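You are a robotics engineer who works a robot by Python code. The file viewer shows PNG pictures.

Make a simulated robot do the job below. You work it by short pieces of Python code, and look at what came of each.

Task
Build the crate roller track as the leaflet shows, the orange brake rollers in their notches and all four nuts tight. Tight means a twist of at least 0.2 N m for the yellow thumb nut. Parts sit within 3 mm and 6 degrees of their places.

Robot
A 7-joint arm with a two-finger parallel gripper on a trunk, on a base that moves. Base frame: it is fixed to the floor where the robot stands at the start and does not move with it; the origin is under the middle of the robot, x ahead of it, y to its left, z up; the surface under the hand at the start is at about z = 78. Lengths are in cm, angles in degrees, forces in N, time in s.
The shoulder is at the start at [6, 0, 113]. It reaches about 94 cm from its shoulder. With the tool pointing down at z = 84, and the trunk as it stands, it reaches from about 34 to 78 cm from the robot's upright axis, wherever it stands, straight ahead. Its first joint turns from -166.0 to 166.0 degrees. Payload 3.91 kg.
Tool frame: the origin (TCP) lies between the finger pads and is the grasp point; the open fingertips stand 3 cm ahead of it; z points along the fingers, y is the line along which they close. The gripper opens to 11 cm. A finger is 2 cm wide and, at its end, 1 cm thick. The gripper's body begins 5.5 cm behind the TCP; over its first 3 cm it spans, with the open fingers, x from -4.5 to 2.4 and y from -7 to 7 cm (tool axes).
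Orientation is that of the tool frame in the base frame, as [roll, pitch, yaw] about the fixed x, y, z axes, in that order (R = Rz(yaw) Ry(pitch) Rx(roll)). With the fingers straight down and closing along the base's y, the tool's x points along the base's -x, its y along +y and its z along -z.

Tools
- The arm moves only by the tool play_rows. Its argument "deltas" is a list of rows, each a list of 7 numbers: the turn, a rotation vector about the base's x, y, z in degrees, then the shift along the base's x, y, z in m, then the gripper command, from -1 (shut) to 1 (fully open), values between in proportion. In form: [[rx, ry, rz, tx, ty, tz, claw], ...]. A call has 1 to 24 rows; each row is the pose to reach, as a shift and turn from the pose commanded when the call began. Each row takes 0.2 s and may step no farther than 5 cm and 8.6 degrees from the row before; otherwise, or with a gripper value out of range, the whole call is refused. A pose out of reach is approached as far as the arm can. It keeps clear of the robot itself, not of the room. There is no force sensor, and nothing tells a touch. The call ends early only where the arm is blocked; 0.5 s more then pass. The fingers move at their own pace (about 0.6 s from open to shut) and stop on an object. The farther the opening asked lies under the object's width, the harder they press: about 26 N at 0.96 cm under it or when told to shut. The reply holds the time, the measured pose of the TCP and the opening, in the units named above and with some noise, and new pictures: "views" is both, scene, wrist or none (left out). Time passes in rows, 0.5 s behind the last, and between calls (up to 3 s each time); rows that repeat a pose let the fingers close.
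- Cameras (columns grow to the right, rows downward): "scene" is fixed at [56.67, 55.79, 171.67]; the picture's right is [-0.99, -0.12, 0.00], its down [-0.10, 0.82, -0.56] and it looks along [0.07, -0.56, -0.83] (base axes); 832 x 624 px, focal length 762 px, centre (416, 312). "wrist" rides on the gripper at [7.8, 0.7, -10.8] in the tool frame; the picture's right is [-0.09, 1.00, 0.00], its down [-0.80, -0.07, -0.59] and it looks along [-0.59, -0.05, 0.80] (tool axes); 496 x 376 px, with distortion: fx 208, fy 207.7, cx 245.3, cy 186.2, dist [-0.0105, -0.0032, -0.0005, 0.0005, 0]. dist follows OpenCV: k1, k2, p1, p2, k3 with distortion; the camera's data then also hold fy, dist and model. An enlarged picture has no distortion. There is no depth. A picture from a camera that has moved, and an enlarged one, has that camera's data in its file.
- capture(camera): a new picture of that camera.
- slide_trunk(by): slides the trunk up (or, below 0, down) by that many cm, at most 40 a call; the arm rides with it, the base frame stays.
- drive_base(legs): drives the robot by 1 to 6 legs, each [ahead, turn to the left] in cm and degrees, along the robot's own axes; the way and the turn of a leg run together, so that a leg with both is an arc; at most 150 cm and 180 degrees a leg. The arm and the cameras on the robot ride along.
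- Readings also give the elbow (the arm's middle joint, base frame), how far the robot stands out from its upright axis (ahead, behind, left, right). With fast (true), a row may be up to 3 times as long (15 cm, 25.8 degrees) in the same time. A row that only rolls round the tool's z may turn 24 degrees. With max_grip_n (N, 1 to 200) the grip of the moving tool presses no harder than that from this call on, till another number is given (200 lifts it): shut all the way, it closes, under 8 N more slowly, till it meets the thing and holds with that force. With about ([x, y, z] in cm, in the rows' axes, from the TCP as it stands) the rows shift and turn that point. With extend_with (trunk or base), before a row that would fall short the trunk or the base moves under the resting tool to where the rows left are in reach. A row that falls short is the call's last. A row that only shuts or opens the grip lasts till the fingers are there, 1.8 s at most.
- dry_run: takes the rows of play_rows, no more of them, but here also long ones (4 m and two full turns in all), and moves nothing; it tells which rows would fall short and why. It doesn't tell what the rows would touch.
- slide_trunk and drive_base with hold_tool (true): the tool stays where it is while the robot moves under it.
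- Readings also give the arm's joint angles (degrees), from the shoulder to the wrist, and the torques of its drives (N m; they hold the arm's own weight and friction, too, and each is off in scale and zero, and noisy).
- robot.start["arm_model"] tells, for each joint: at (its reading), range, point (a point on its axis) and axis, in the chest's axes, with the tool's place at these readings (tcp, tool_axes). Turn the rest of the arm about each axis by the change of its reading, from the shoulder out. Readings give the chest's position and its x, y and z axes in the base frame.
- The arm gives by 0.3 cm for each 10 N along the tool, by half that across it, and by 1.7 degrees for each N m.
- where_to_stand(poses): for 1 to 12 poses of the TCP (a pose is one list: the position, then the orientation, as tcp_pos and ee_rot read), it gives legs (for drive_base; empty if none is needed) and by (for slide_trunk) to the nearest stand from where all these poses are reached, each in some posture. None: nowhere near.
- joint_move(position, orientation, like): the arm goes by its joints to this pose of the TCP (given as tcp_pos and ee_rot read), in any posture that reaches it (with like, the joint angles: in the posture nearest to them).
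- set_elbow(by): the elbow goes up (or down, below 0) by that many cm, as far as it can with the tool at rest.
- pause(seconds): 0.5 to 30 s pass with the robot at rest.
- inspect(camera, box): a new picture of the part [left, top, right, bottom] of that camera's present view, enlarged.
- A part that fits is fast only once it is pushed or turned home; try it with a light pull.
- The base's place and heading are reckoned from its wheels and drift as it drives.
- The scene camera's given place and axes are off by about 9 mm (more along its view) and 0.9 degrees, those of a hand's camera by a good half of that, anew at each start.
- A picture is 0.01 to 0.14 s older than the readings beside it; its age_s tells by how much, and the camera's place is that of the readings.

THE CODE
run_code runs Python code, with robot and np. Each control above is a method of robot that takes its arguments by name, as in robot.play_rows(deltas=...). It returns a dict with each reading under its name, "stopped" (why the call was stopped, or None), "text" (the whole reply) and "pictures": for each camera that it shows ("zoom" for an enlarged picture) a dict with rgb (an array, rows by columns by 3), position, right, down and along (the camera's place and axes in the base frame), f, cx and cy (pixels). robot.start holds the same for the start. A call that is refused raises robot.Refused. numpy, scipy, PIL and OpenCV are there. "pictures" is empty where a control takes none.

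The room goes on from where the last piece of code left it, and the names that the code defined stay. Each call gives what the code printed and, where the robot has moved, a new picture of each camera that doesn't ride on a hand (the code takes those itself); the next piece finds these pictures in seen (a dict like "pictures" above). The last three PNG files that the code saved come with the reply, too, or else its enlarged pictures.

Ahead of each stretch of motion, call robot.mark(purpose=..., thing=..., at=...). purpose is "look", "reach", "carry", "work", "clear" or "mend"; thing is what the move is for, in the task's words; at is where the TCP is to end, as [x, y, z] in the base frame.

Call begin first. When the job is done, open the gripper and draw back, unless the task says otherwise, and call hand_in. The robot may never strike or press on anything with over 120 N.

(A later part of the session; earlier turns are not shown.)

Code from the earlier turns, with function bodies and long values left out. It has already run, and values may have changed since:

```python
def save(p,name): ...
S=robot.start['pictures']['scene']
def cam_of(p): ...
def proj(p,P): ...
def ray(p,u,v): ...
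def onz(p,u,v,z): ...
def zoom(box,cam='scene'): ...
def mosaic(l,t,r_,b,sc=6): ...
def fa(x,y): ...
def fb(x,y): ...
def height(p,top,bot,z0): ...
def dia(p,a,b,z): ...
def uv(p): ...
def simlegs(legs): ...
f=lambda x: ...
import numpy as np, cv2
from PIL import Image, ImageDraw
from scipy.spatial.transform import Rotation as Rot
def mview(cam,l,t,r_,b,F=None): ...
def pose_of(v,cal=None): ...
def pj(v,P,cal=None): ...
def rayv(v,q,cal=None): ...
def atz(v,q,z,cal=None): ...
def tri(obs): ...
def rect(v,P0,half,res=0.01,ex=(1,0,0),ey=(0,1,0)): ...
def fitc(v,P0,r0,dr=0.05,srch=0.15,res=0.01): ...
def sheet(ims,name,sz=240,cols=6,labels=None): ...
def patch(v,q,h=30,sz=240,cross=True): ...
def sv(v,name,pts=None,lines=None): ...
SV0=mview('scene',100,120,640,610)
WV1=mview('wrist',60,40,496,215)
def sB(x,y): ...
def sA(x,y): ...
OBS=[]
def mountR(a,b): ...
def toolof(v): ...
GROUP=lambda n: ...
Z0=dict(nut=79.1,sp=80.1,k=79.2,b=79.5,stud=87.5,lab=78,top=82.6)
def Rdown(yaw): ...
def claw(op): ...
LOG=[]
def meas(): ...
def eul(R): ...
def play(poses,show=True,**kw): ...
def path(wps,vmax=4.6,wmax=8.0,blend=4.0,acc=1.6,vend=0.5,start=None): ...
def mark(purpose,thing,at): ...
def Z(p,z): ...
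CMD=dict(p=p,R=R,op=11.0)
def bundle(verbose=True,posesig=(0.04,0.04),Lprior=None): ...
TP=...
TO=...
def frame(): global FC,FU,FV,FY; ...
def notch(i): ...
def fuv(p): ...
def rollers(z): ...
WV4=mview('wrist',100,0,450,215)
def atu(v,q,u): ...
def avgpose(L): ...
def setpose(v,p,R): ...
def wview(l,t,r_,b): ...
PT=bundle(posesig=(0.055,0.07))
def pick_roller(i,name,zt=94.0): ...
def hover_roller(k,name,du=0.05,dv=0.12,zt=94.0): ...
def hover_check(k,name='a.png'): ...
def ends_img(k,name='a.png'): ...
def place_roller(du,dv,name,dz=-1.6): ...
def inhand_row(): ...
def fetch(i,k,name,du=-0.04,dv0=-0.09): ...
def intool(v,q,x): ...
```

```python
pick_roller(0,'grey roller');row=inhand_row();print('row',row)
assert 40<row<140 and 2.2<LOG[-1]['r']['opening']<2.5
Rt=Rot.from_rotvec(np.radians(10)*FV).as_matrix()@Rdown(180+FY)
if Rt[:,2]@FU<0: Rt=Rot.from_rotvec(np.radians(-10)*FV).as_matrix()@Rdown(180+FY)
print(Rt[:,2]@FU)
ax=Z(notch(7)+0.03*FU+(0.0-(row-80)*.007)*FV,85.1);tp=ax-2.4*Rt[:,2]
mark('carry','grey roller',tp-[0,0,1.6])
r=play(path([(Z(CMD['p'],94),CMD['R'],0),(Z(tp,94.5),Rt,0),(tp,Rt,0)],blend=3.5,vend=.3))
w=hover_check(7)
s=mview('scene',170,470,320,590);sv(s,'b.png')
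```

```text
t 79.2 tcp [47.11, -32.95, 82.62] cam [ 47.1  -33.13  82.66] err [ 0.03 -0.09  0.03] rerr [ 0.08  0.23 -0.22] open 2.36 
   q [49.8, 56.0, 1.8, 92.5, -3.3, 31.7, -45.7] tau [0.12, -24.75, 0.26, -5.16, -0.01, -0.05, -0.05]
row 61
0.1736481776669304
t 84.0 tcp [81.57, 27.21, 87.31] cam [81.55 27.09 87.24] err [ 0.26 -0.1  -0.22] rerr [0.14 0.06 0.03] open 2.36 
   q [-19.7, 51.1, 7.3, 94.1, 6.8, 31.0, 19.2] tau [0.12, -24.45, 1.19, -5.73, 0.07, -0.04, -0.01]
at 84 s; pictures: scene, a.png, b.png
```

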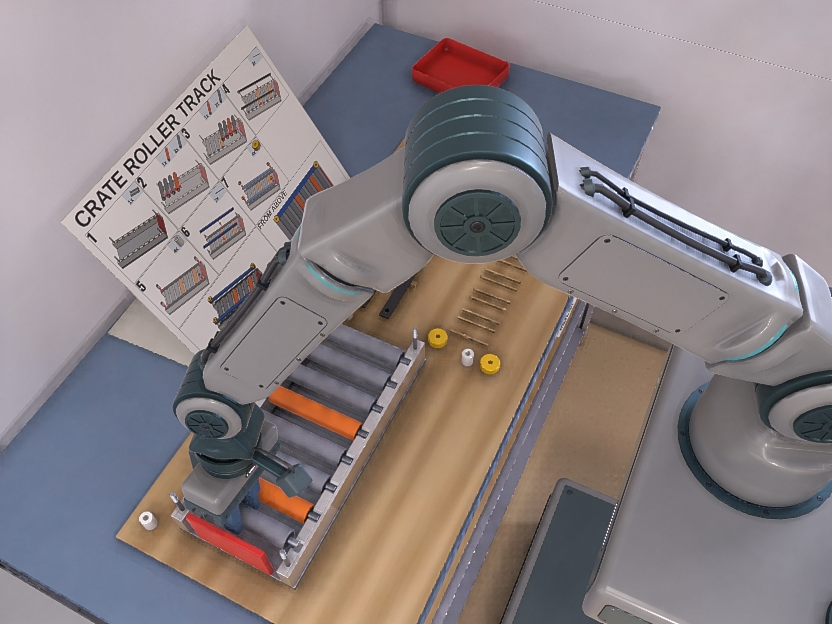

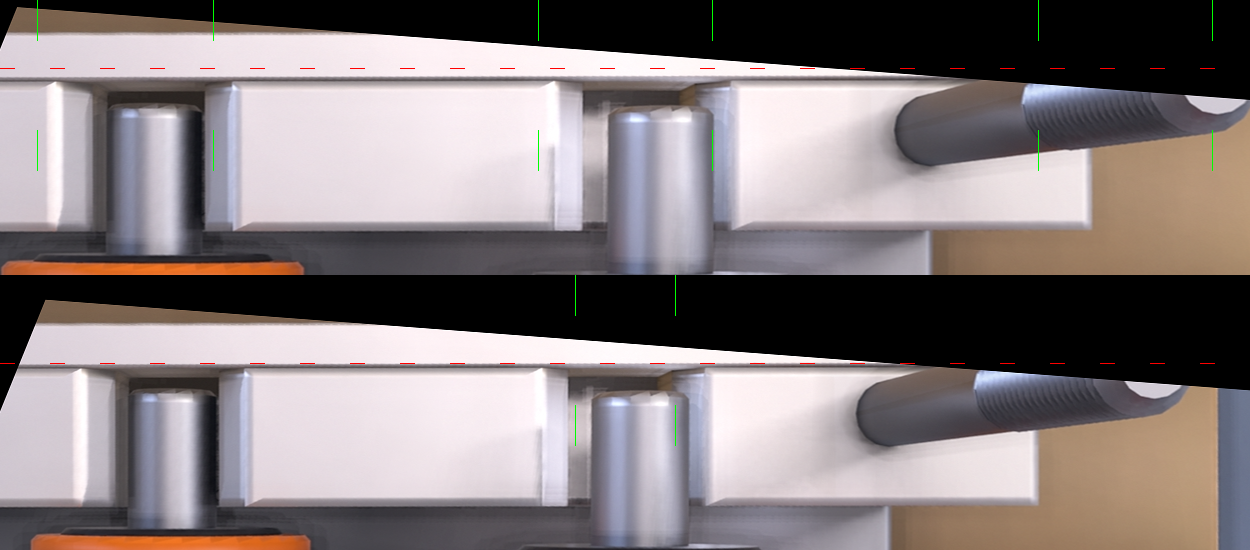

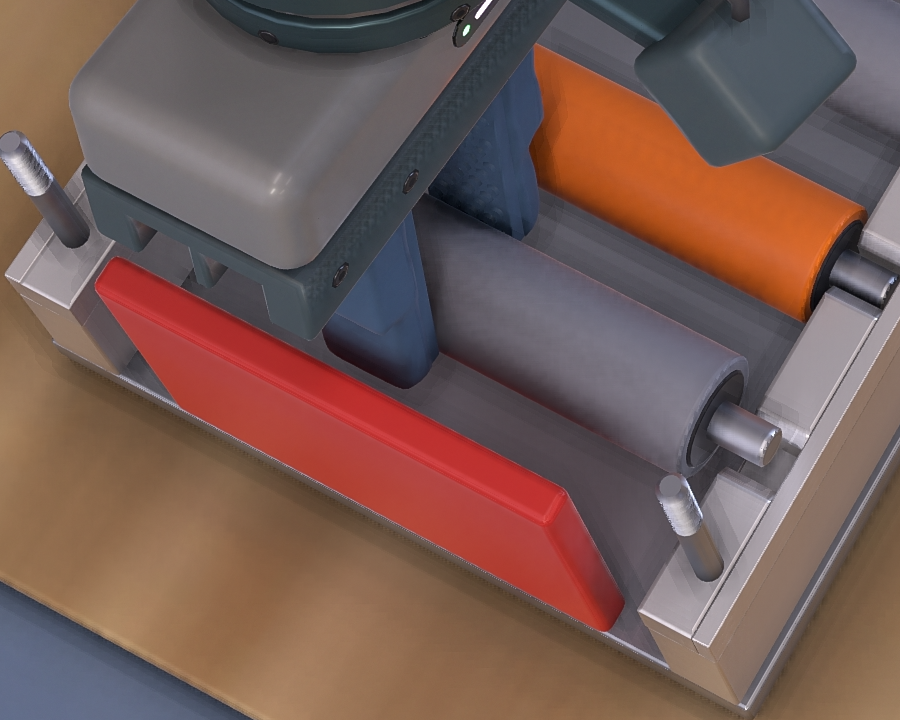

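```python
WV8=wview(100,0,496,215);SG8=s
r=place_roller(0.02,-0.14,'grey roller',dz=-1.47)
sheet(ends_img(7),'b.png',300,2)
ims=[];lab=[]
for n in ('s2','c3i','c3o','s3','spD','nutD'):
    q=pj(WV8,PT[n])[0];print(n,q);ims.append(patch(WV8,q,50,240));lab.append(n)
p,R=toolof(WV8)
for n in ('t1','t2','t3','t4'):
    q=pj(SG8,p+R@TP[n])[0];print(n,q);ims.append(patch(SG8,q,24,240));lab.append(n)
sheet(ims,'a.png',240,5,lab)
```

```text
t 85.9 tcp [81.4, 27.34, 85.92] cam [81.25 27.16 85.99] err [ 0.08 -0.1   0.  ] rerr [0.02 0.15 0.1 ] open 3.06 
   q [-19.9, 52.4, 7.3, 94.2, 6.8, 29.6, 19.2] tau [0.19, -23.39, 1.42, -5.6, 0.08, -0.09, -0.06]
s2 [1306.7356  -53.5583]
c3i [1145.7283 1222.9407]
c3o [1142.1968 1295.0213]
s3 [1177.7161 1533.6313]
spD [1137.8472 1330.8177]
nutD [ 618.2105 1393.8158]
t1 [255.7     41.3679]
t2 [447.1606  17.2501]
t3 [327.4626 280.1339]
t4 [398.6213 186.1664]
at 86 s; pictures: scene, b.png, a.png
```

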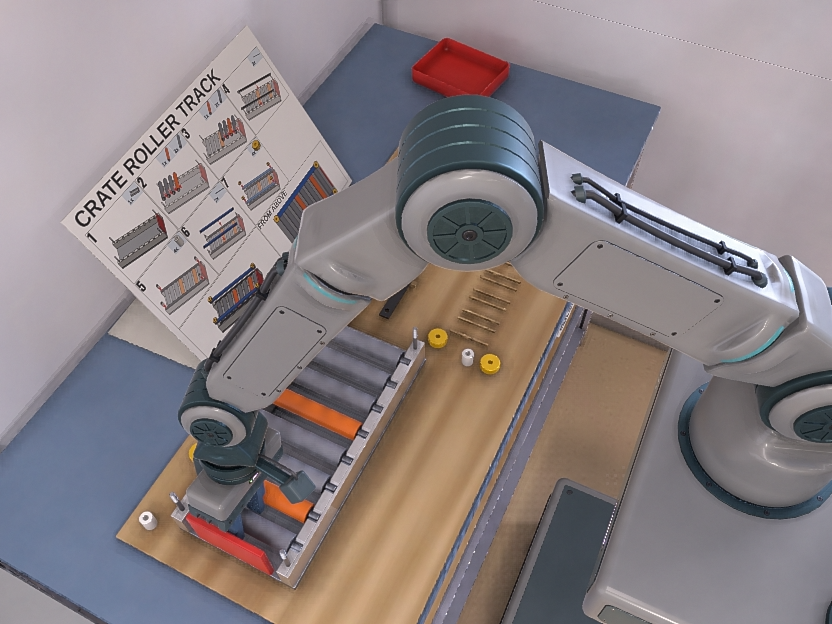

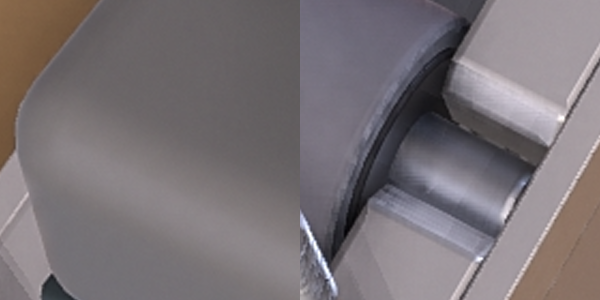

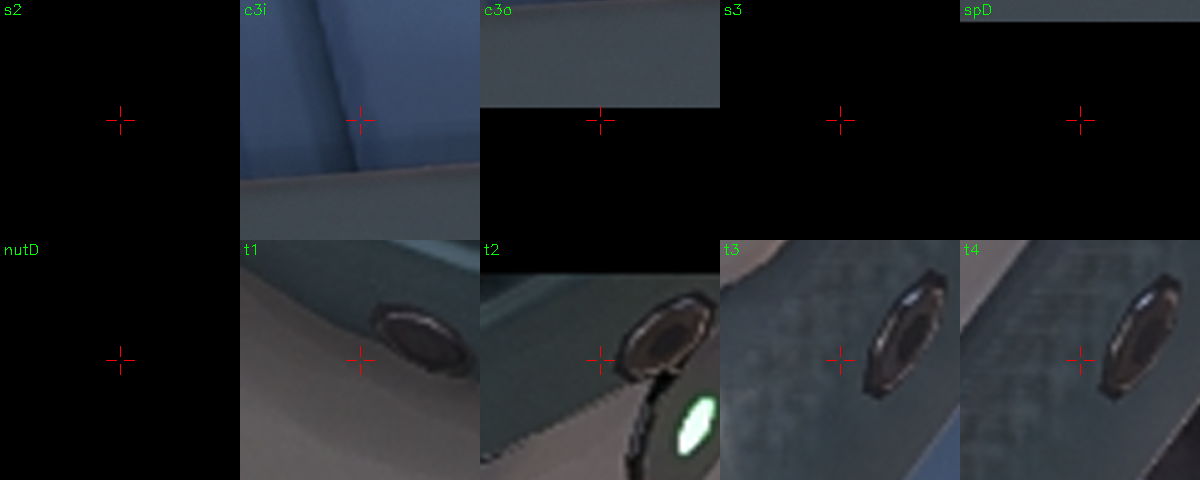

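```python
for n,q in (('t1',(268,37.3)),('t2',(460,13)),('t3',(340.6,275)),('t4',(411,181.8))): TO.append((n,SG8,WV8,q,1.5))
c=notch(7)-7.2*FV
q=pj(WV8,Z(c,Z0['top'])+FU*(1091*.008-5)+FV*(231*.008-1.1))[0]
OBS.append(('c2i',SV0,sA(919,1771),1.5));OBS.append(('c2i',WV8,q,3))
PT=bundle(posesig=(0.07,0.1));LS=frame();print(FC,FY)
def strip(k):
    a,b=PT[k+'l'],PT[k+'h'];d=b-a;return (a+b)/2,np.degrees(np.arctan2(d[1],d[0]))
c,ang=strip('k1');print(c,ang)
Rg=Rdown(ang+180)
mark('reach','black strip',Z(c,82.5))
r=play(path([(Z(CMD['p'],93.5),CMD['R'],3.1),(Z(c,95),Rg,2.6),(Z(c,87),Rg,2.6)],blend=[3,5],vend=.3))
WV9=wview(60,0,450,215);Image.fromarray(WV9['rgb'][:,200:2100]).save('a.png')
SV9=mview('scene',140,270,450,600);sv(SV9,'b.png')
```

```text
cost 13.611198212095267
s [-0.5129  0.8486 -0.4054  0.755  -0.3614  0.0902] [0.2066 0.1521 0.1905 0.0796 0.1174 0.0965]
w [-0.2704  0.6242  0.8607  0.2018 -0.5353  0.3038] [0.0343 0.0515 0.1013 0.1338 0.1047 0.1096]
finger [0.9752 2.9779 0.0735]
{'b': 80.26, 'k': 79.97, 'lab': 78.96, 'nut': 80.36, 'sp': 80.96, 'stud': 88.61, 'top': 83.77} [0.13 0.12 0.19 0.12 0.12 0.11 0.11]
E [[-0.088  0.025  0.017 -0.015 -0.029 -0.025]
 [ 0.014 -0.012 -0.011  0.016  0.064 -0.002]
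 [ 0.049 -0.012  0.005 -0.001 -0.003 -0.006]
 [ 0.073  0.019 -0.029 -0.01  -0.022 -0.003]
 [-0.056 -0.021  0.018  0.016  0.004  0.007]]
rms 0.3296739040151349 [('c3o', 'w', [0.1, 3.3])] []
L 32.62187891924442 14.793540515190093 {'t1': [0.32, 3.19, -10.55], 't2': [2.89, 1.27, -10.58], 't3': [2.28, 4.61, -6.4], 't4': [2.28, 2.53, -6.4], 't5': [2.28, -2.52, -6.43]}
[76.7793 14.457  88.6132] -19.557169434429174
[ 64.1572 -22.2297  79.9677] 70.63429837840965
t 90.1 tcp [64.09, -22.11, 87.05] cam [ 64.   -22.2   87.06] err [-0.16  0.03  0.06] rerr [ 0.2   0.15 -0.07] open 2.57 
   q [42.0, 53.2, 20.8, 93.3, -27.1, 38.7, -96.4] tau [-0.46, -24.04, 2.85, -5.28, -0.06, -0.08, 0.03]
at 90 s; pictures: scene, a.png, b.png
```

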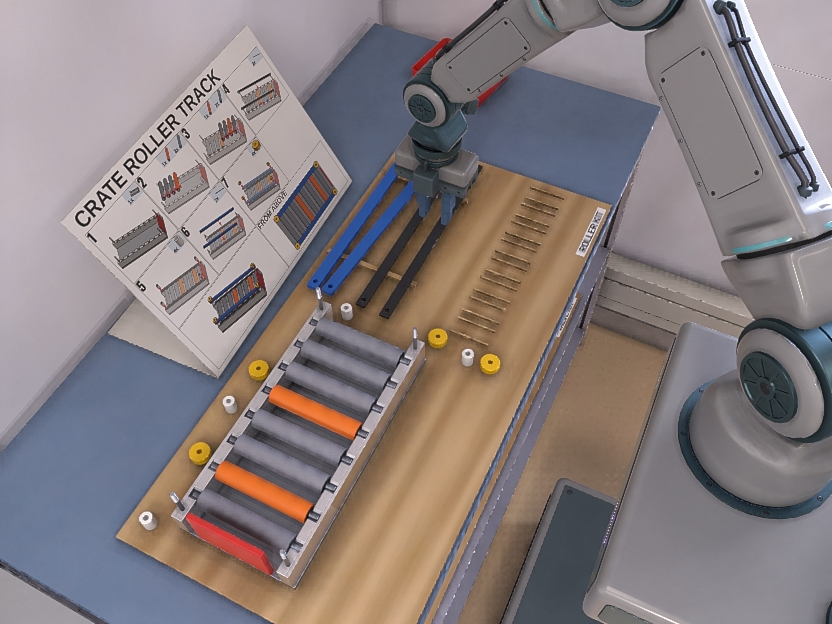

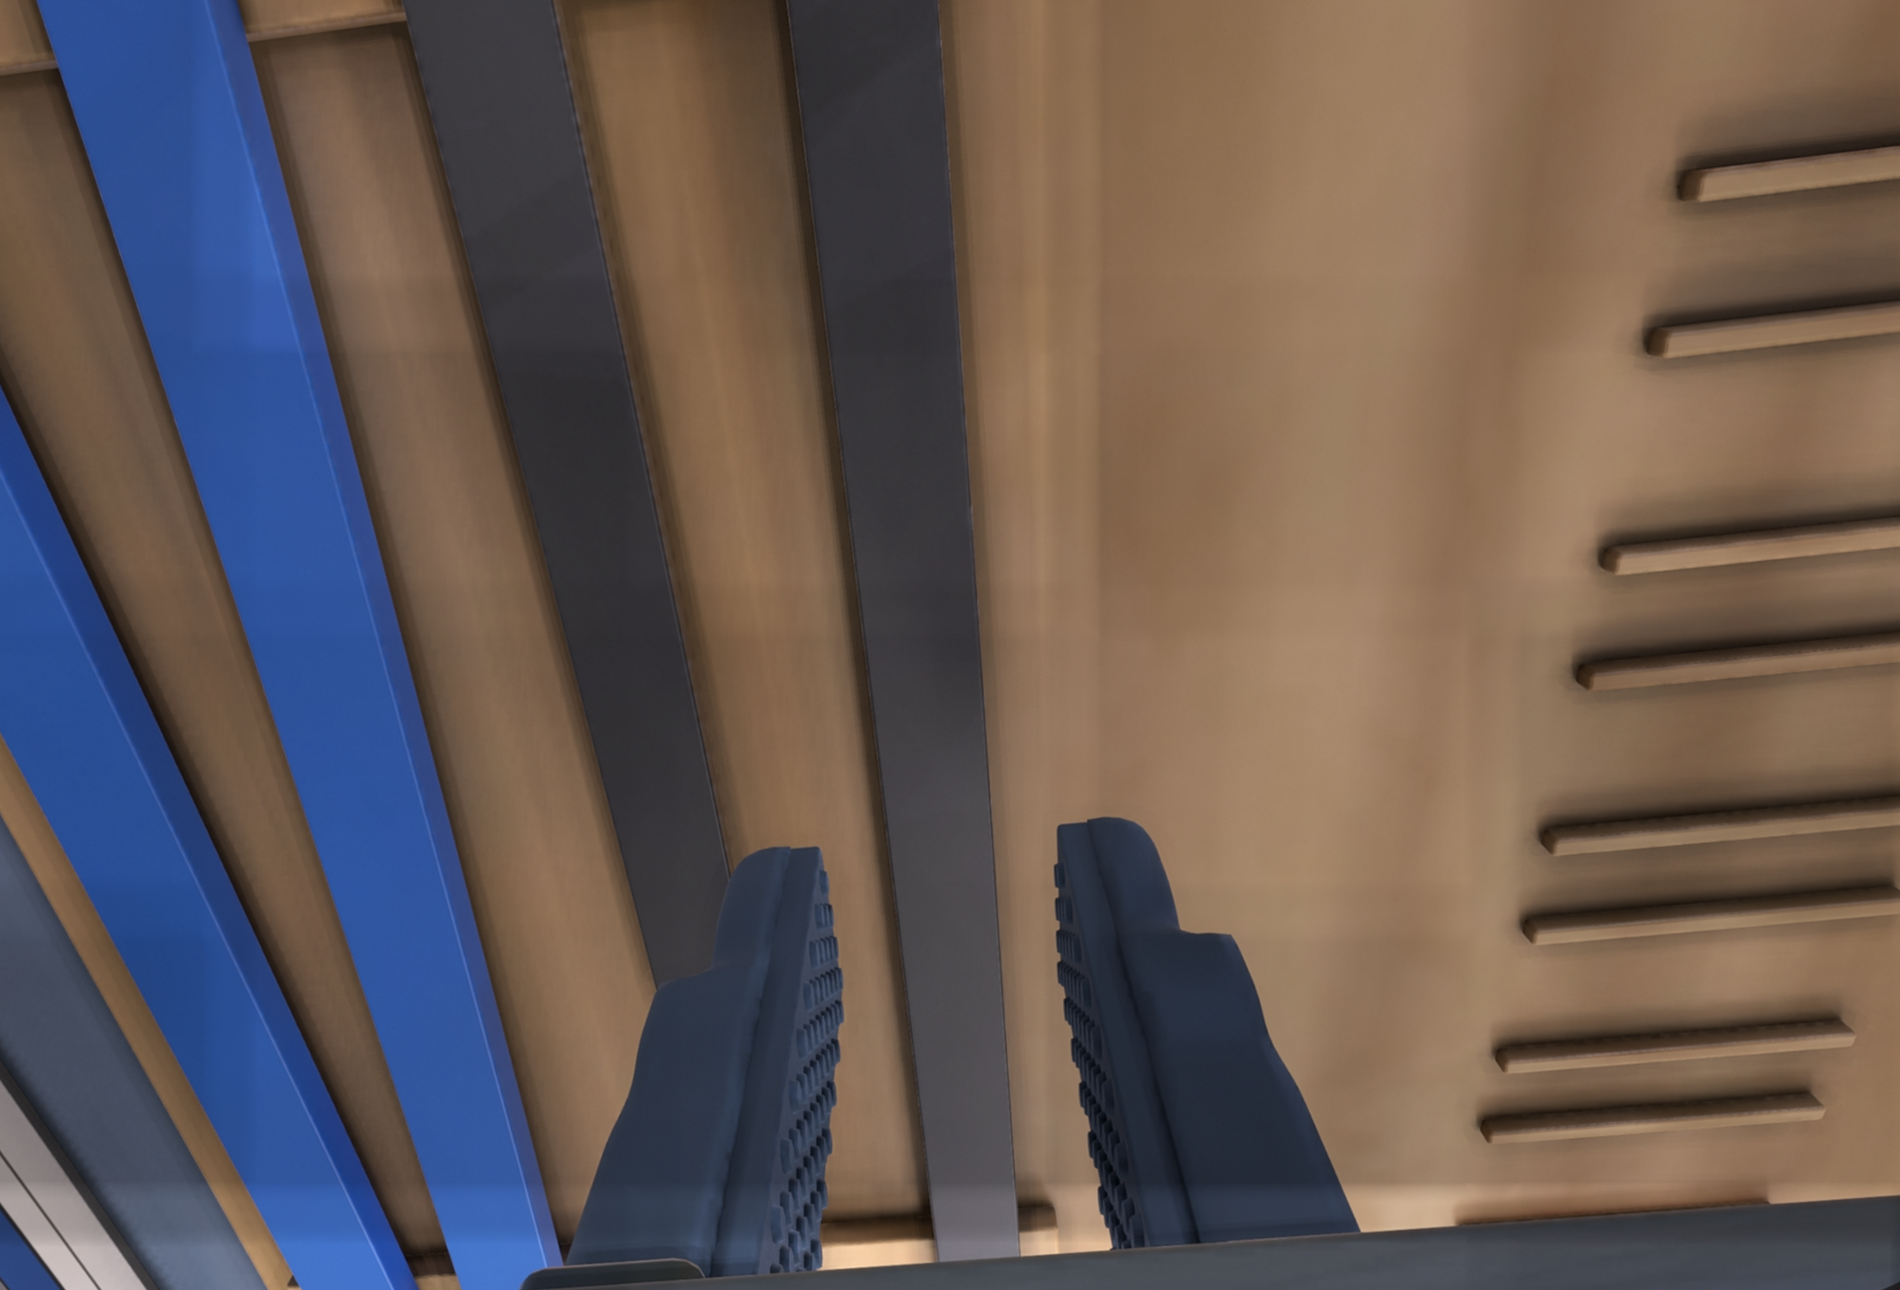

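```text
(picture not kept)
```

```python
def line_off(P,k):
    a,b=PT[k+'l'],PT[k+'h'];d=(b-a)/np.linalg.norm(b-a);n=np.array([d[1],-d[0],0]);return np.array([(P-(a+b)/2)@d,(P-(a+b)/2)@n])
for q in [(791,30),(940,30),(841,500),(971,500),(912,1050),(1005,1050)]:
    print(q,line_off(atz(WV9,(q[0]+200,q[1]),Z0['k']),'k1').round(3))
for n in ('s0','s1','s2','s3'):
    q,P,rr,im=fitc(SV9,PT[n],.195,dr=.02,srch=.06);print(n,(P-PT[n]).round(3),round(rr,3))
SG9=mview('scene',385,110,490,235);sv(SG9,'b.png')
```

```text
(791, 30) [-8.409  0.717]
(940, 30) [-8.252 -0.864]
(841, 500) [-3.831  0.787]
(971, 500) [-3.667 -0.872]
(912, 1050) [4.643 0.709]
(1005, 1050) [ 4.796 -0.849]
s0 [0.001 0.    0.   ] 0.196
s1 [0.006 0.01  0.   ] 0.201
s2 [ 0.004 -0.005  0.   ] 0.196
s3 [-0.003  0.007  0.   ] 0.196
at 90 s; pictures: b.png
```

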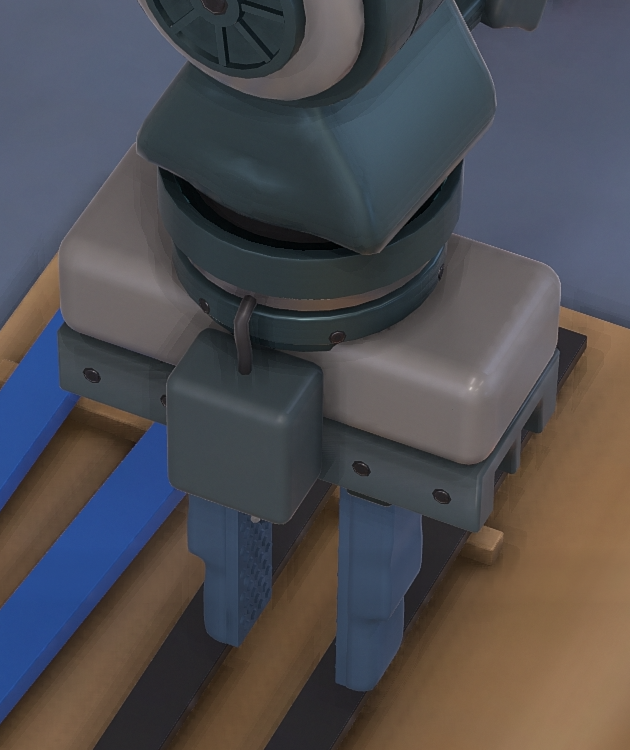

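```python
g=Z(c,82.3)
r=play(path([(g,Rg,2.6)],vmax=3,vend=.3)+[(g,Rg,2.6),(g,Rg,0)])
GK=dict(LOG[-1])
WV10=wview(170,0,330,215);SG10=mview('scene',385,120,495,245);sv(SG10,'b.png')
sh=mview('scene',370,295,405,330)
q,P,rr,im=fitc(sh,PT['k1h'],.355,dr=.02,srch=.25);print('hole moved',P-PT['k1h'],rr);HK=P
assert 1.4<r['opening']<1.75
Rf=Rdown(FY+90+180);m=(PT['s0']+PT['s2'])/2
mark('carry','black strip',Z(m,87.3))
r=play(path([(Z(CMD['p'],94),CMD['R'],0),(Z(m,94),Rf,0),(Z(m,92.0),Rf,0)],blend=[3.5,2],vmax=4,vend=.3))
def ends_view(ns,dz=1.0,name='a.png'):
    vs=[];ims=[]
    for n in ns:
        q=proj(S,PT[n])[0];v=mview('scene',int(q[0])-30,int(q[1])-30,int(q[0])+30,int(q[1])+30);vs.append(v)
        ims.append(patch(v,pj(v,PT[n]+[0,0,dz])[0],80,480))
    sheet(ims,name,480,len(ns));return vs
EV=ends_view(('s0','s2'))
```

```text
t 91.8 tcp [64.21, -22.11, 82.35] cam [ 64.07 -22.14  82.29] err [-0.09  0.09 -0.01] rerr [ 0.17  0.07 -0.1 ] open 1.49 
   q [40.4, 58.6, 18.7, 91.6, -28.7, 34.8, -95.1] tau [-0.13, -24.15, 2.67, -4.92, -0.05, -0.05, -0.02]
hole moved [ 0.0081 -0.0063  0.    ] 0.36424955368862
t 95.6 tcp [69.91, 17.0, 92.03] cam [69.87 16.85 91.87] err [ 0.06 -0.09 -0.13] rerr [-0.02 -0.05  0.07] open 1.49 
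   q [-0.9, 36.8, 20.4, 117.8, -25.3, 29.5, -49.1] tau [-0.2, -19.41, 1.75, -4.59, -0.07, -0.04, 0.03]
at 96 s; pictures: scene, b.png, a.png
```

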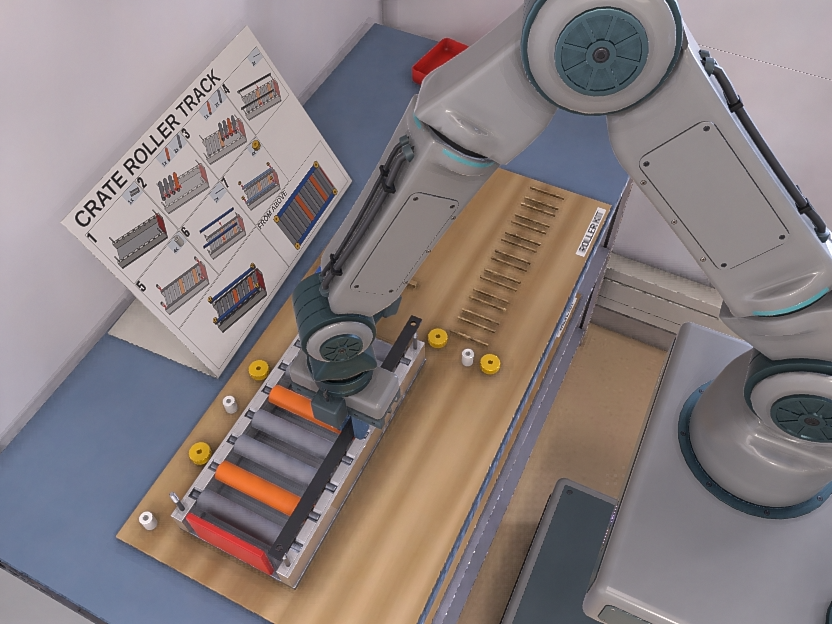

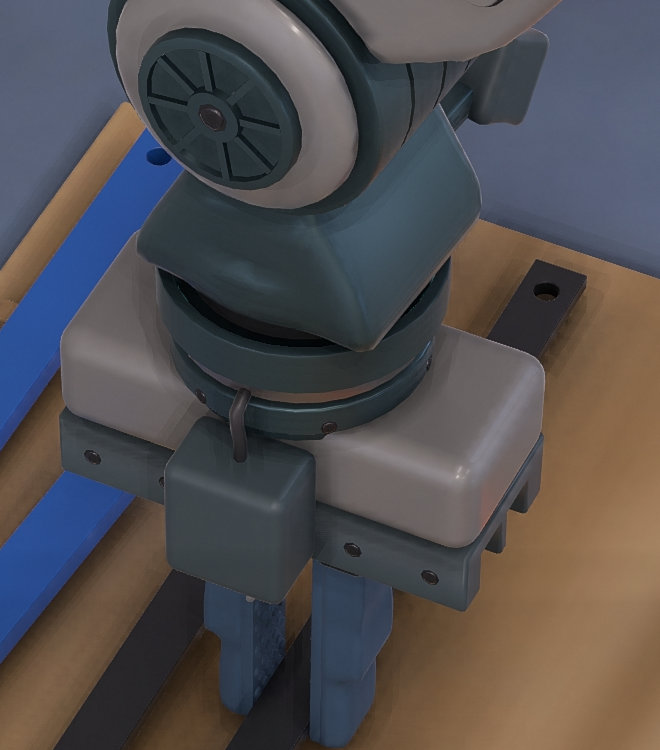

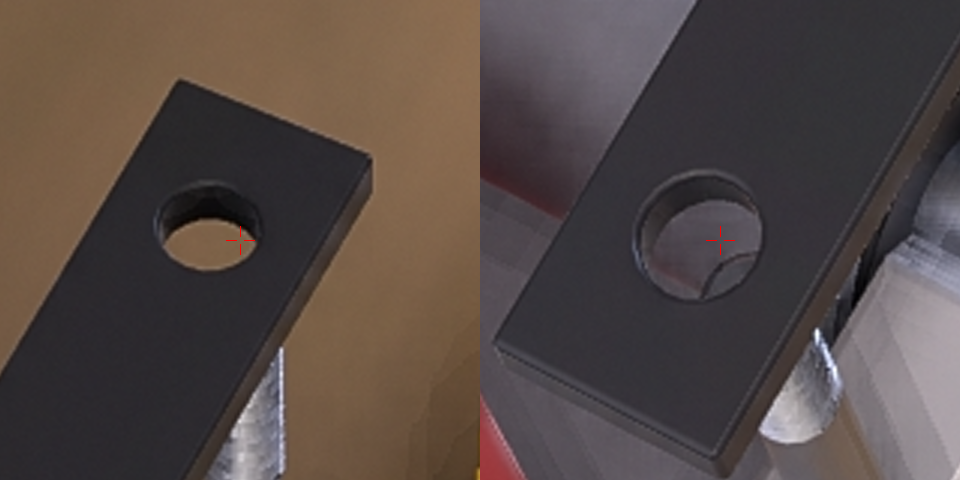

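```python
def holes(EV,ns,zt,rad=.36):
    out=[]
    for v,n in zip(EV,ns):
        q,P,rr,im=fitc(v,Z(PT[n],zt),rad,dr=.02,srch=.39);out.append(q)
        print(n,'r',round(rr,3),[(dz,(fuv(atz(v,q,zt+dz))-fuv(PT[n]))[:2].round(3).tolist()) for dz in(-.15,0,.15)])
    return out
zt=Z0['k']+(92.0-82.3)-0.03
HQ=holes(EV,('s0','s2'),zt)
w=wview(130,0,380,215);WV11=w
Image.fromarray(np.hstack([rect(w,Z(m-3*FU,z),(2.5,6),0.012,ex=-FV,ey=-FU) for z in (zt,Z0['top'])])).save('a.png')
```

```text
s0 r 0.371 [(-0.15, [-0.067, 0.29]), (0, [0.024, 0.243]), (0.15, [0.115, 0.197])]
s2 r 0.374 [(-0.15, [0.015, 0.162]), (0, [0.046, 0.115]), (0.15, [0.077, 0.069])]
at 96 s; pictures: a.png
```

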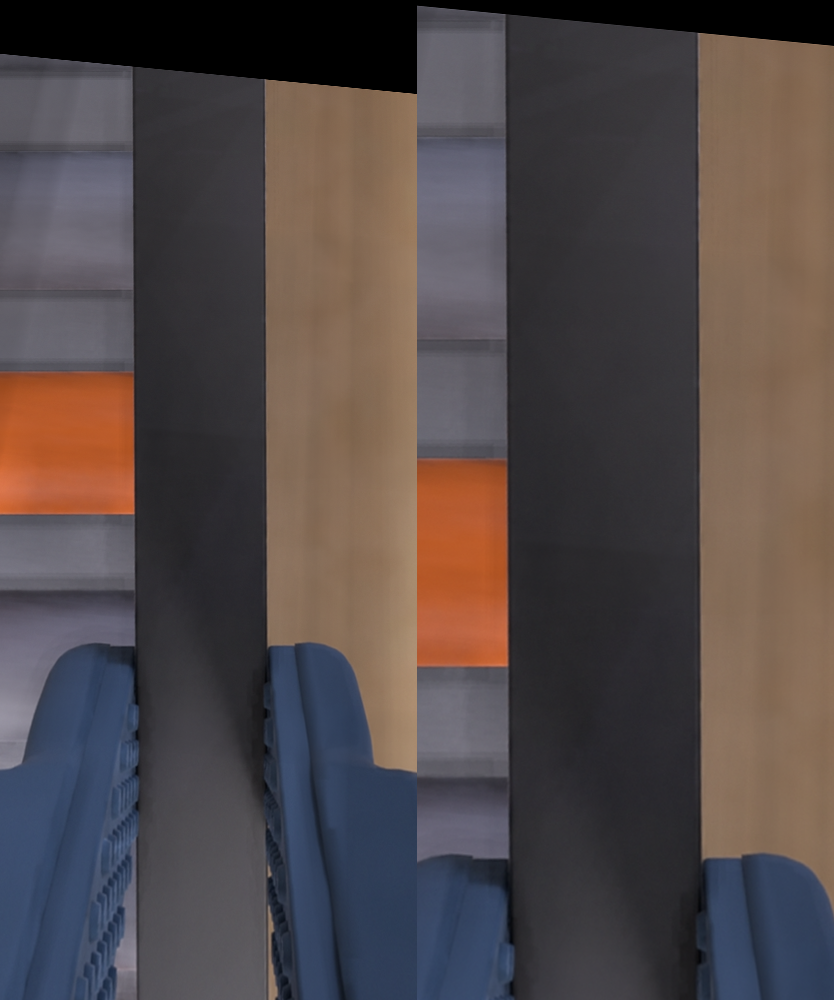

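```python
def nudge(du,dv,dz,dyaw=0,n=2,op=None,**kw):
    p0,R0=CMD['p'].copy(),CMD['R'];op=CMD['op'] if op is None else op
    ps=[(p0+(du*FU+dv*FV)*min(1,(i+1)/max(1,n-1))+[0,0,dz*(i+1)/n],Rot.from_euler('z',dyaw*min(1,(i+1)/max(1,n-1)),degrees=True).as_matrix()@R0,op) for i in range(n)]
    return play(ps,**kw)
r=nudge(-0.035,-0.18,-0.4,-0.22)
EV=ends_view(('s0','s2'),dz=.6);zt-=.4
HQ=holes(EV,('s0','s2'),zt)
```

```text
t 96.5 tcp [69.78, 17.13, 91.67] cam [69.63 16.9  91.63] err [ 0.   -0.06  0.03] rerr [ 0.02 -0.   -0.32] open 1.49 
   q [-1.3, 37.1, 20.0, 118.2, -25.4, 28.8, -48.5] tau [0.27, -18.91, 2.0, -4.39, -0.02, 0.01, -0.03]
s0 r 0.367 [(-0.15, [-0.146, -0.053]), (0, [-0.055, -0.099]), (0.15, [0.035, -0.145])]
s2 r 0.372 [(-0.15, [-0.046, 0.126]), (0, [-0.015, 0.08]), (0.15, [0.016, 0.033])]
at 96 s; pictures: scene, a.png
```

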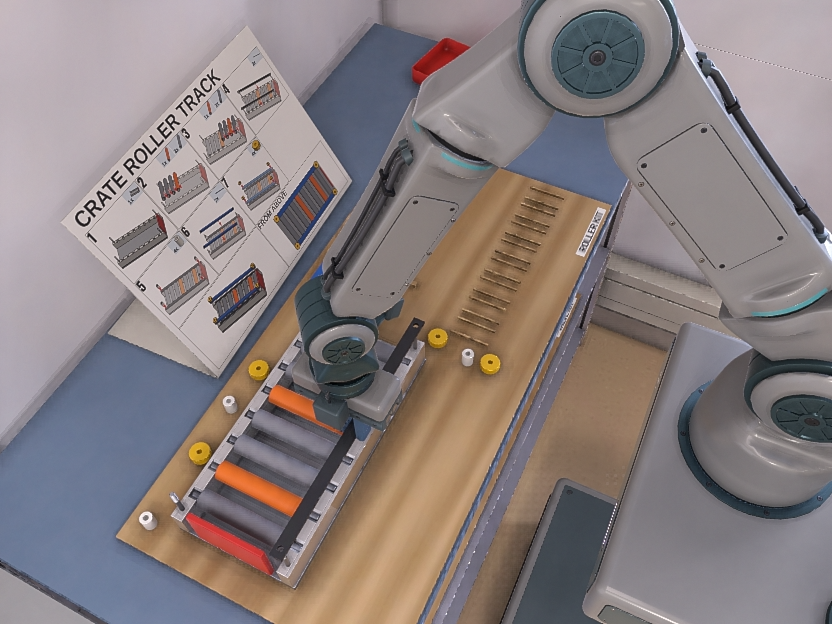

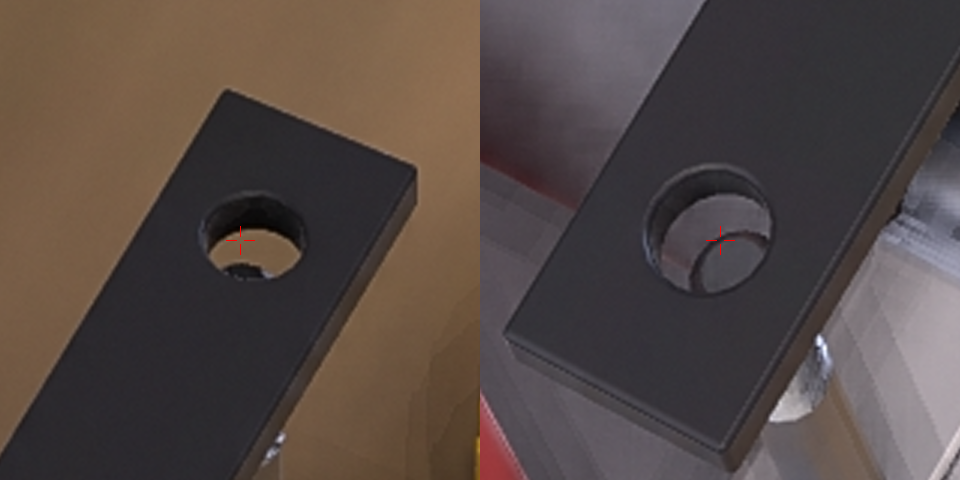

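```python
p0=CMD['p']+0.02*FU+0.02*FV;R1=Rot.from_euler('z',0.13,degrees=True).as_matrix()@CMD['R']
r=play([(p0+[0,0,dz],R1,0) for dz in(-.03,-.2,-.45,-.7,-.95)])
zt-=.95
EV=ends_view(('s0','s2'),dz=-.3)
```

```text
t 97.9 tcp [69.8, 17.09, 90.54] cam [69.66 17.   90.63] err [ 0.01  0.03 -0.02] rerr [-0.1  -0.05 -0.08] open 1.49 
   q [-2.1, 38.2, 19.1, 118.1, -26.2, 27.6, -47.9] tau [0.5, -18.72, 1.88, -4.16, 0.08, 0.01, 0.06]
at 98 s; pictures: scene, a.png
```

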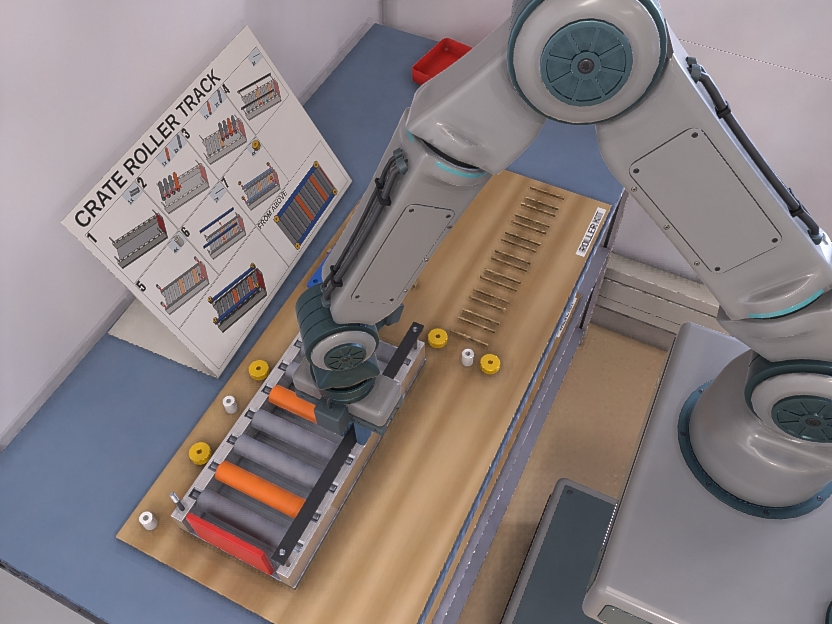

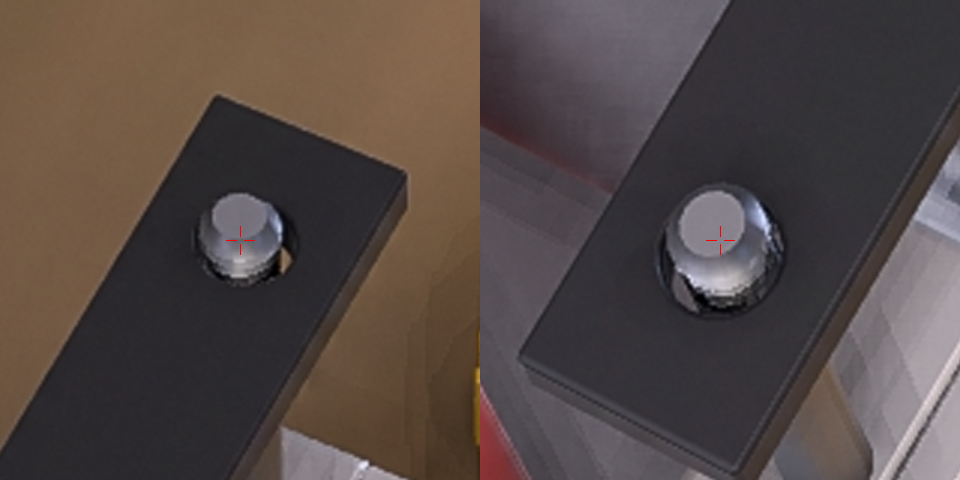

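```python
g=Z(CMD['p'],87.25)
r=play(path([(g,CMD['R'],0)],vmax=.9,acc=.5,vend=.3)+[(g,CMD['R'],0)])
EV=ends_view(('s0','s2'),dz=-3.7,name='b.png')
mark('clear','black strip',Z(g,93))
r=play([(g,CMD['R'],2.6)])
EV=ends_view(('s0','s2'),dz=-4.4)
```

```text
t 99.1 tcp [69.71, 17.03, 87.27] cam [69.77 16.92 87.26] err [ 0.12 -0.05  0.01] rerr [-0.14 -0.09 -0.12] open 1.49 
   q [-4.4, 42.5, 16.1, 117.6, -28.3, 23.5, -46.0] tau [-0.07, -19.99, 1.75, -3.76, 0.14, 0.07, 0.1]
t 99.7 tcp [69.71, 17.04, 87.27] cam [69.77 16.93 87.27] err [ 0.11 -0.04  0.02] rerr [-0.08 -0.13 -0.07] open 2.6 
   q [-4.3, 42.5, 16.2, 117.6, -28.3, 23.5, -46.1] tau [-0.15, -20.21, 1.76, -4.0, 0.05, 0.05, 0.02]
at 100 s; pictures: scene, b.png, a.png
```

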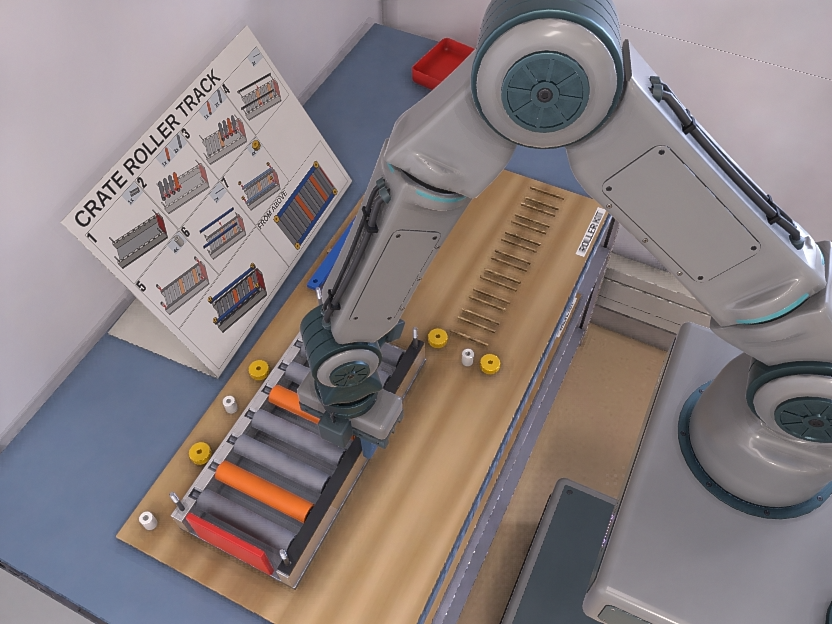

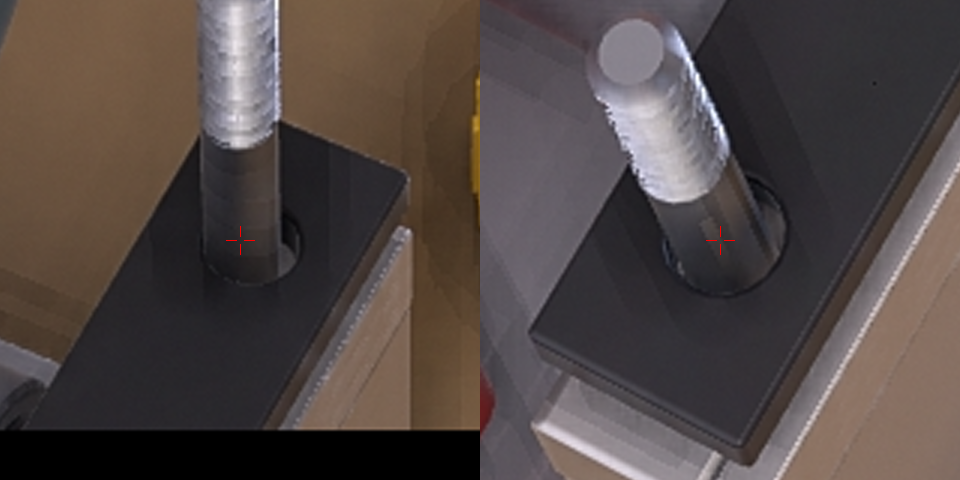

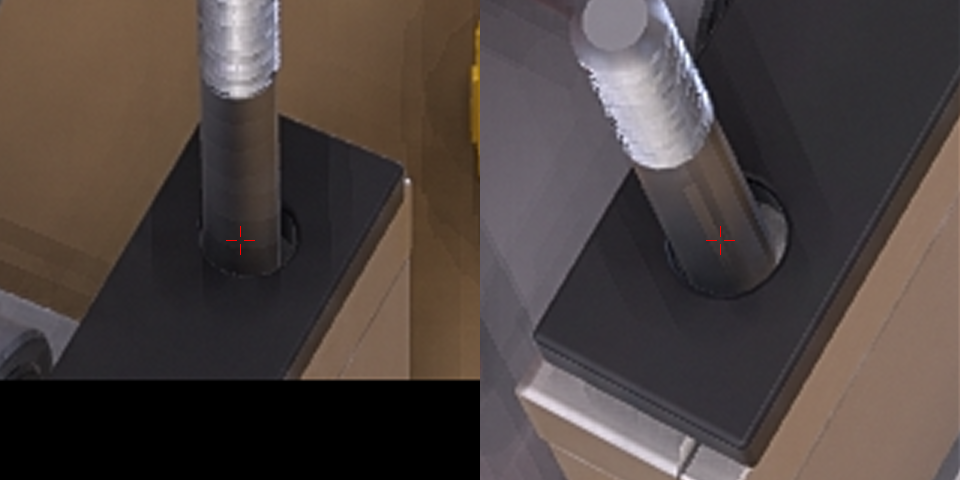

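```python
def pick_strip(k,name,zg,op):
    c,ang=strip(k);Rg=Rdown(ang+180);g=Z(c,zg)
    mark('reach',name,g)
    r=play(path([(Z(CMD['p'],94),CMD['R'],CMD['op']),(Z(c,94),Rg,op),(Z(c,85.5),Rg,op),(g,Rg,op)],blend=[3,5,0],vend=.3)+[(g,Rg,op),(g,Rg,0)])
    return r
def hover_strip(ns,name,zh,zend,dv=-0.12,dyaw=-0.05):
    Rf=Rdown(FY+90+180+dyaw);m=(PT[ns[0]]+PT[ns[1]])/2+dv*FV
    mark('carry',name,Z(m,zend))
    return play(path([(Z(CMD['p'],94),CMD['R'],0),(Z(m,94),Rf,0),(Z(m,zh),Rf,0)],blend=[3.5,2],vmax=4,vend=.3))
r=pick_strip('k2','black strip',82.3,2.6)
assert 1.4<r['opening']<1.75
r=hover_strip(('s1','s3'),'black strip',91.85,87.25)
EV=ends_view(('s1','s3'),dz=.85)
```

```text
t 103.9 tcp [68.21, -23.7, 82.32] cam [ 68.03 -23.67  82.21] err [ 0.12  0.09 -0.09] rerr [ 0.21 -0.04  0.18] open 1.49 
   q [38.3, 62.6, 19.8, 81.9, -27.5, 40.5, -96.5] tau [-0.02, -25.37, 2.92, -5.56, -0.02, 0.1, -0.03]
t 107.5 tcp [83.85, 12.29, 91.87] cam [83.62 12.23 91.83] err [-0.02  0.21 -0.02] rerr [ 0.17 -0.13 -0.07] open 1.49 
   q [1.1, 51.3, 21.7, 86.8, -23.4, 46.3, -59.3] tau [-0.24, -24.38, 2.71, -5.98, -0.06, 0.0, 0.0]
at 108 s; pictures: scene, a.png
```

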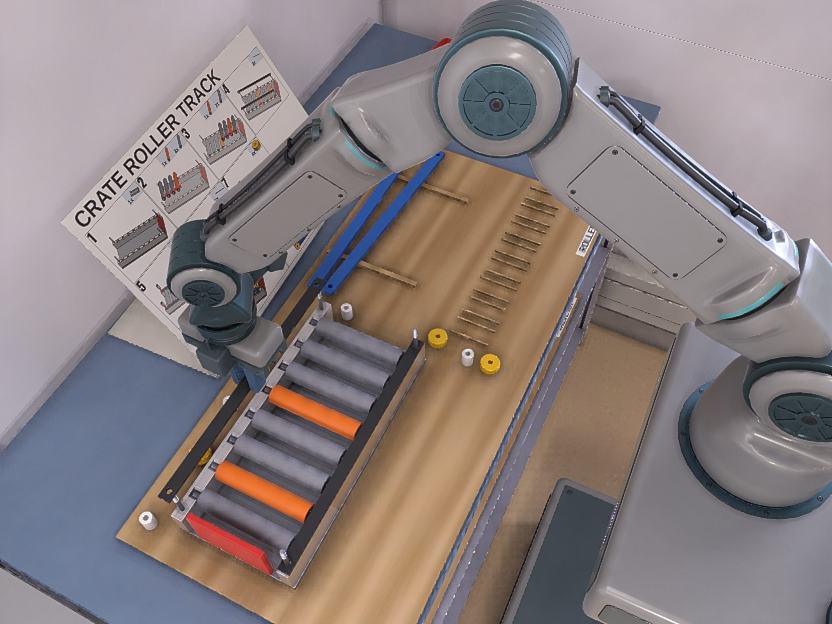

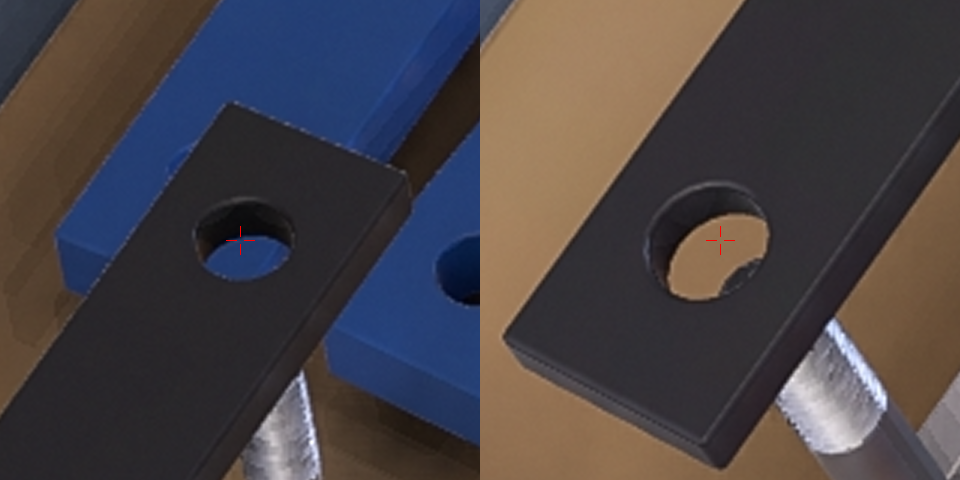

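```python
zt=Z0['k']+(91.85-82.3)
HQ=holes(EV,('s1','s3'),zt)
```

```text
s1 r 0.37 [(-0.15, [-0.06, 0.019]), (0, [0.031, -0.054]), (0.15, [0.122, -0.128])]
s3 r 0.368 [(-0.15, [0.026, 0.105]), (0, [0.057, 0.032]), (0.15, [0.088, -0.042])]
at 108 s; pictures: none, as the robot has not moved
```

```python
def enter(du,dv,dyaw,dzs):
    p0=CMD['p']+du*FU+dv*FV;R1=Rot.from_euler('z',dyaw,degrees=True).as_matrix()@CMD['R']
    return play([(p0+[0,0,dz],R1,CMD['op']) for dz in dzs])
r=enter(-0.05,0.04,0.08,(-.1,-.3,-.5,-.72,-.97,-1.22))
EV=ends_view(('s1','s3'),dz=-.3)
```

```text
t 109.0 tcp [83.73, 12.07, 90.68] cam [83.59 12.06 90.65] err [-0.07  0.09  0.02] rerr [ 0.16 -0.06 -0.08] open 1.49 
   q [0.9, 52.5, 21.3, 86.7, -23.7, 45.3, -59.2] tau [-0.22, -24.41, 2.73, -6.03, -0.07, -0.02, 0.03]
at 109 s; pictures: scene, a.png
```

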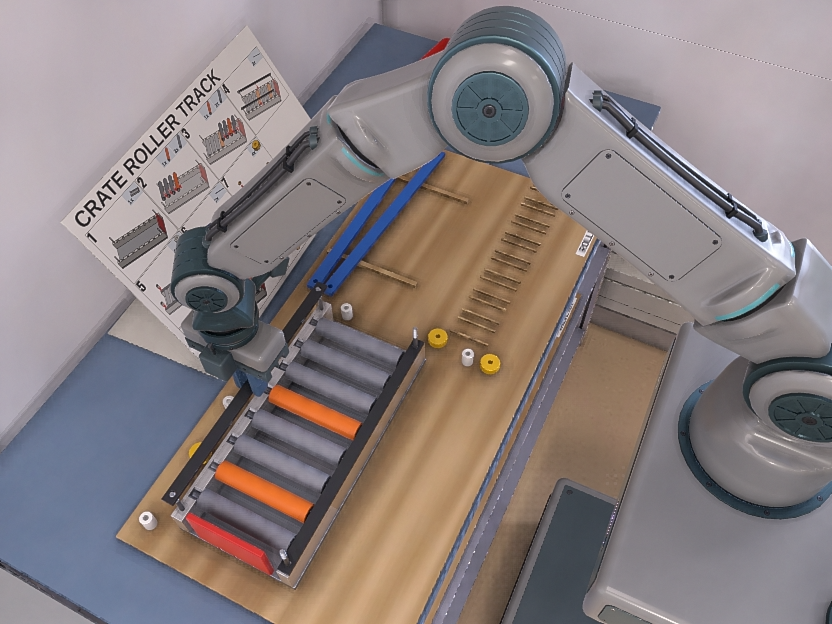

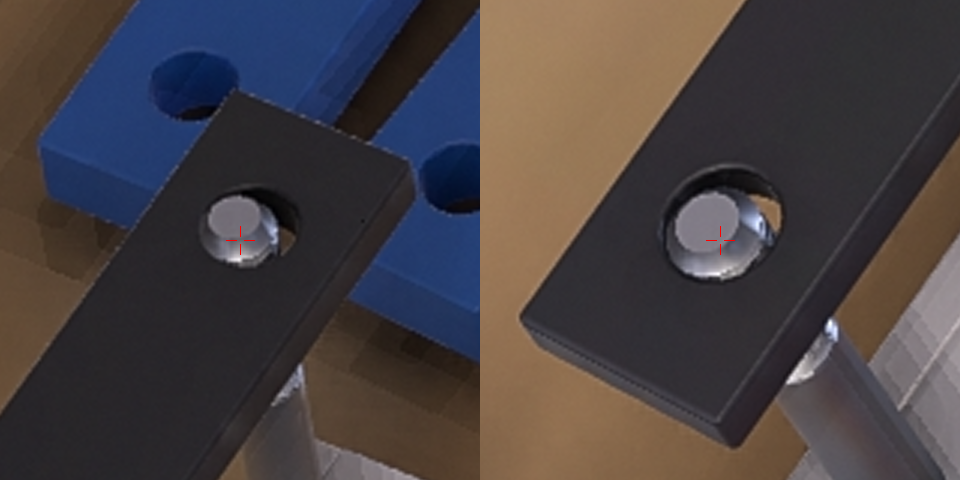

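```python
g=Z(CMD['p']+0.03*FV,87.25)
r=play(path([(g,CMD['R'],0)],vmax=.9,acc=.5,vend=.3)+[(g,CMD['R'],0)])
mark('clear','black strip',Z(g,90))
r=play([(g,CMD['R'],2.6)])
def ends_view(ns,dz=1.0,name='a.png',h=80):
    vs=[];ims=[]
    for n in ns:
        q=pj(SV0,PT[n]+[0,0,dz])[0]/6+[100,120];v=mview('scene',int(q[0])-26,int(q[1])-26,int(q[0])+26,int(q[1])+26);vs.append(v)
        ims.append(patch(v,pj(v,PT[n]+[0,0,dz])[0],h,400))
    sheet(ims,name,400,len(ns));return vs
EV=ends_view(('s1','s3'),dz=-4.4)
p,R=toolof(WV9)
def intool2(v,p,R,q,x):
    o,d=rayv(v,q);o=R.T@(o-p);d=R.T@d;return o+d*(x-o[0])/d[0]
print([intool2(SG9,p,R,q,-4.5).round(2) for q in [(169,492),(283,525)]],[intool2(SG9,p,R,q,-2.3).round(2) for q in [(60,388),(478,532)]])
for n in ('spA','spB','spC','spD','nutA','nutB','nutC','nutD','b1h','b2h','b1l','b2l'): print(n,fuv(PT[n]).round(2))
s0_=dict(SV0,cx=416,cy=312,f=762.2)
print([fuv(atz(s0_,q,78.6)).round(1) for q in [(218,376),(351,181)]],[fuv(atz(s0_,(62,221),z)).round(1) for z in (100,104,108)])
```

```text
t 110.3 tcp [83.79, 12.09, 87.26] cam [83.59 12.03 87.21] err [-0.09  0.08 -0.04] rerr [ 0.29 -0.01 -0.03] open 1.49 
   q [0.2, 56.1, 20.1, 85.9, -24.7, 42.4, -58.8] tau [-0.18, -25.43, 2.22, -5.9, -0.19, -0.06, 0.08]
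t 110.9 tcp [83.81, 12.08, 87.26] cam [83.61 12.02 87.2 ] err [-0.08  0.07 -0.05] rerr [ 0.24 -0.03 -0.03] open 2.59 
   q [0.2, 56.1, 20.1, 85.9, -24.8, 42.4, -58.7] tau [-0.29, -24.69, 2.6, -5.62, -0.04, 0.01, 0.03]
[array([-4.5 , -1.53, -6.04]), array([-4.5 ,  1.44, -6.28])] [array([-2.3 , -5.56, -5.76]), array([-2.3 ,  5.47, -5.81])]
spA [-19.68   5.54  80.96]
spB [-20.31 -13.62  80.96]
spC [ 0.73 12.17 80.96]
spD [18.66 12.05 80.96]
nutA [-21.42  -8.44  80.36]
nutB [-20.74 -16.86  80.36]
nutC [-5.61 11.68 80.36]
nutD [ 8.39 11.62 80.36]
b1h [-22.48   9.94  80.26]
b2h [-22.33  12.45  80.26]
b1l [-55.02   7.57  80.26]
b2l [-54.95  12.57  80.26]
[array([-2.8, 17. , 78.6]), array([-44.4,  18.8,  78.6])] [array([ -4.4,  36.2, 100. ]), array([ -2.3,  32.3, 104. ]), array([ -0.2,  28.5, 108. ])]
at 111 s; pictures: scene, a.png
```

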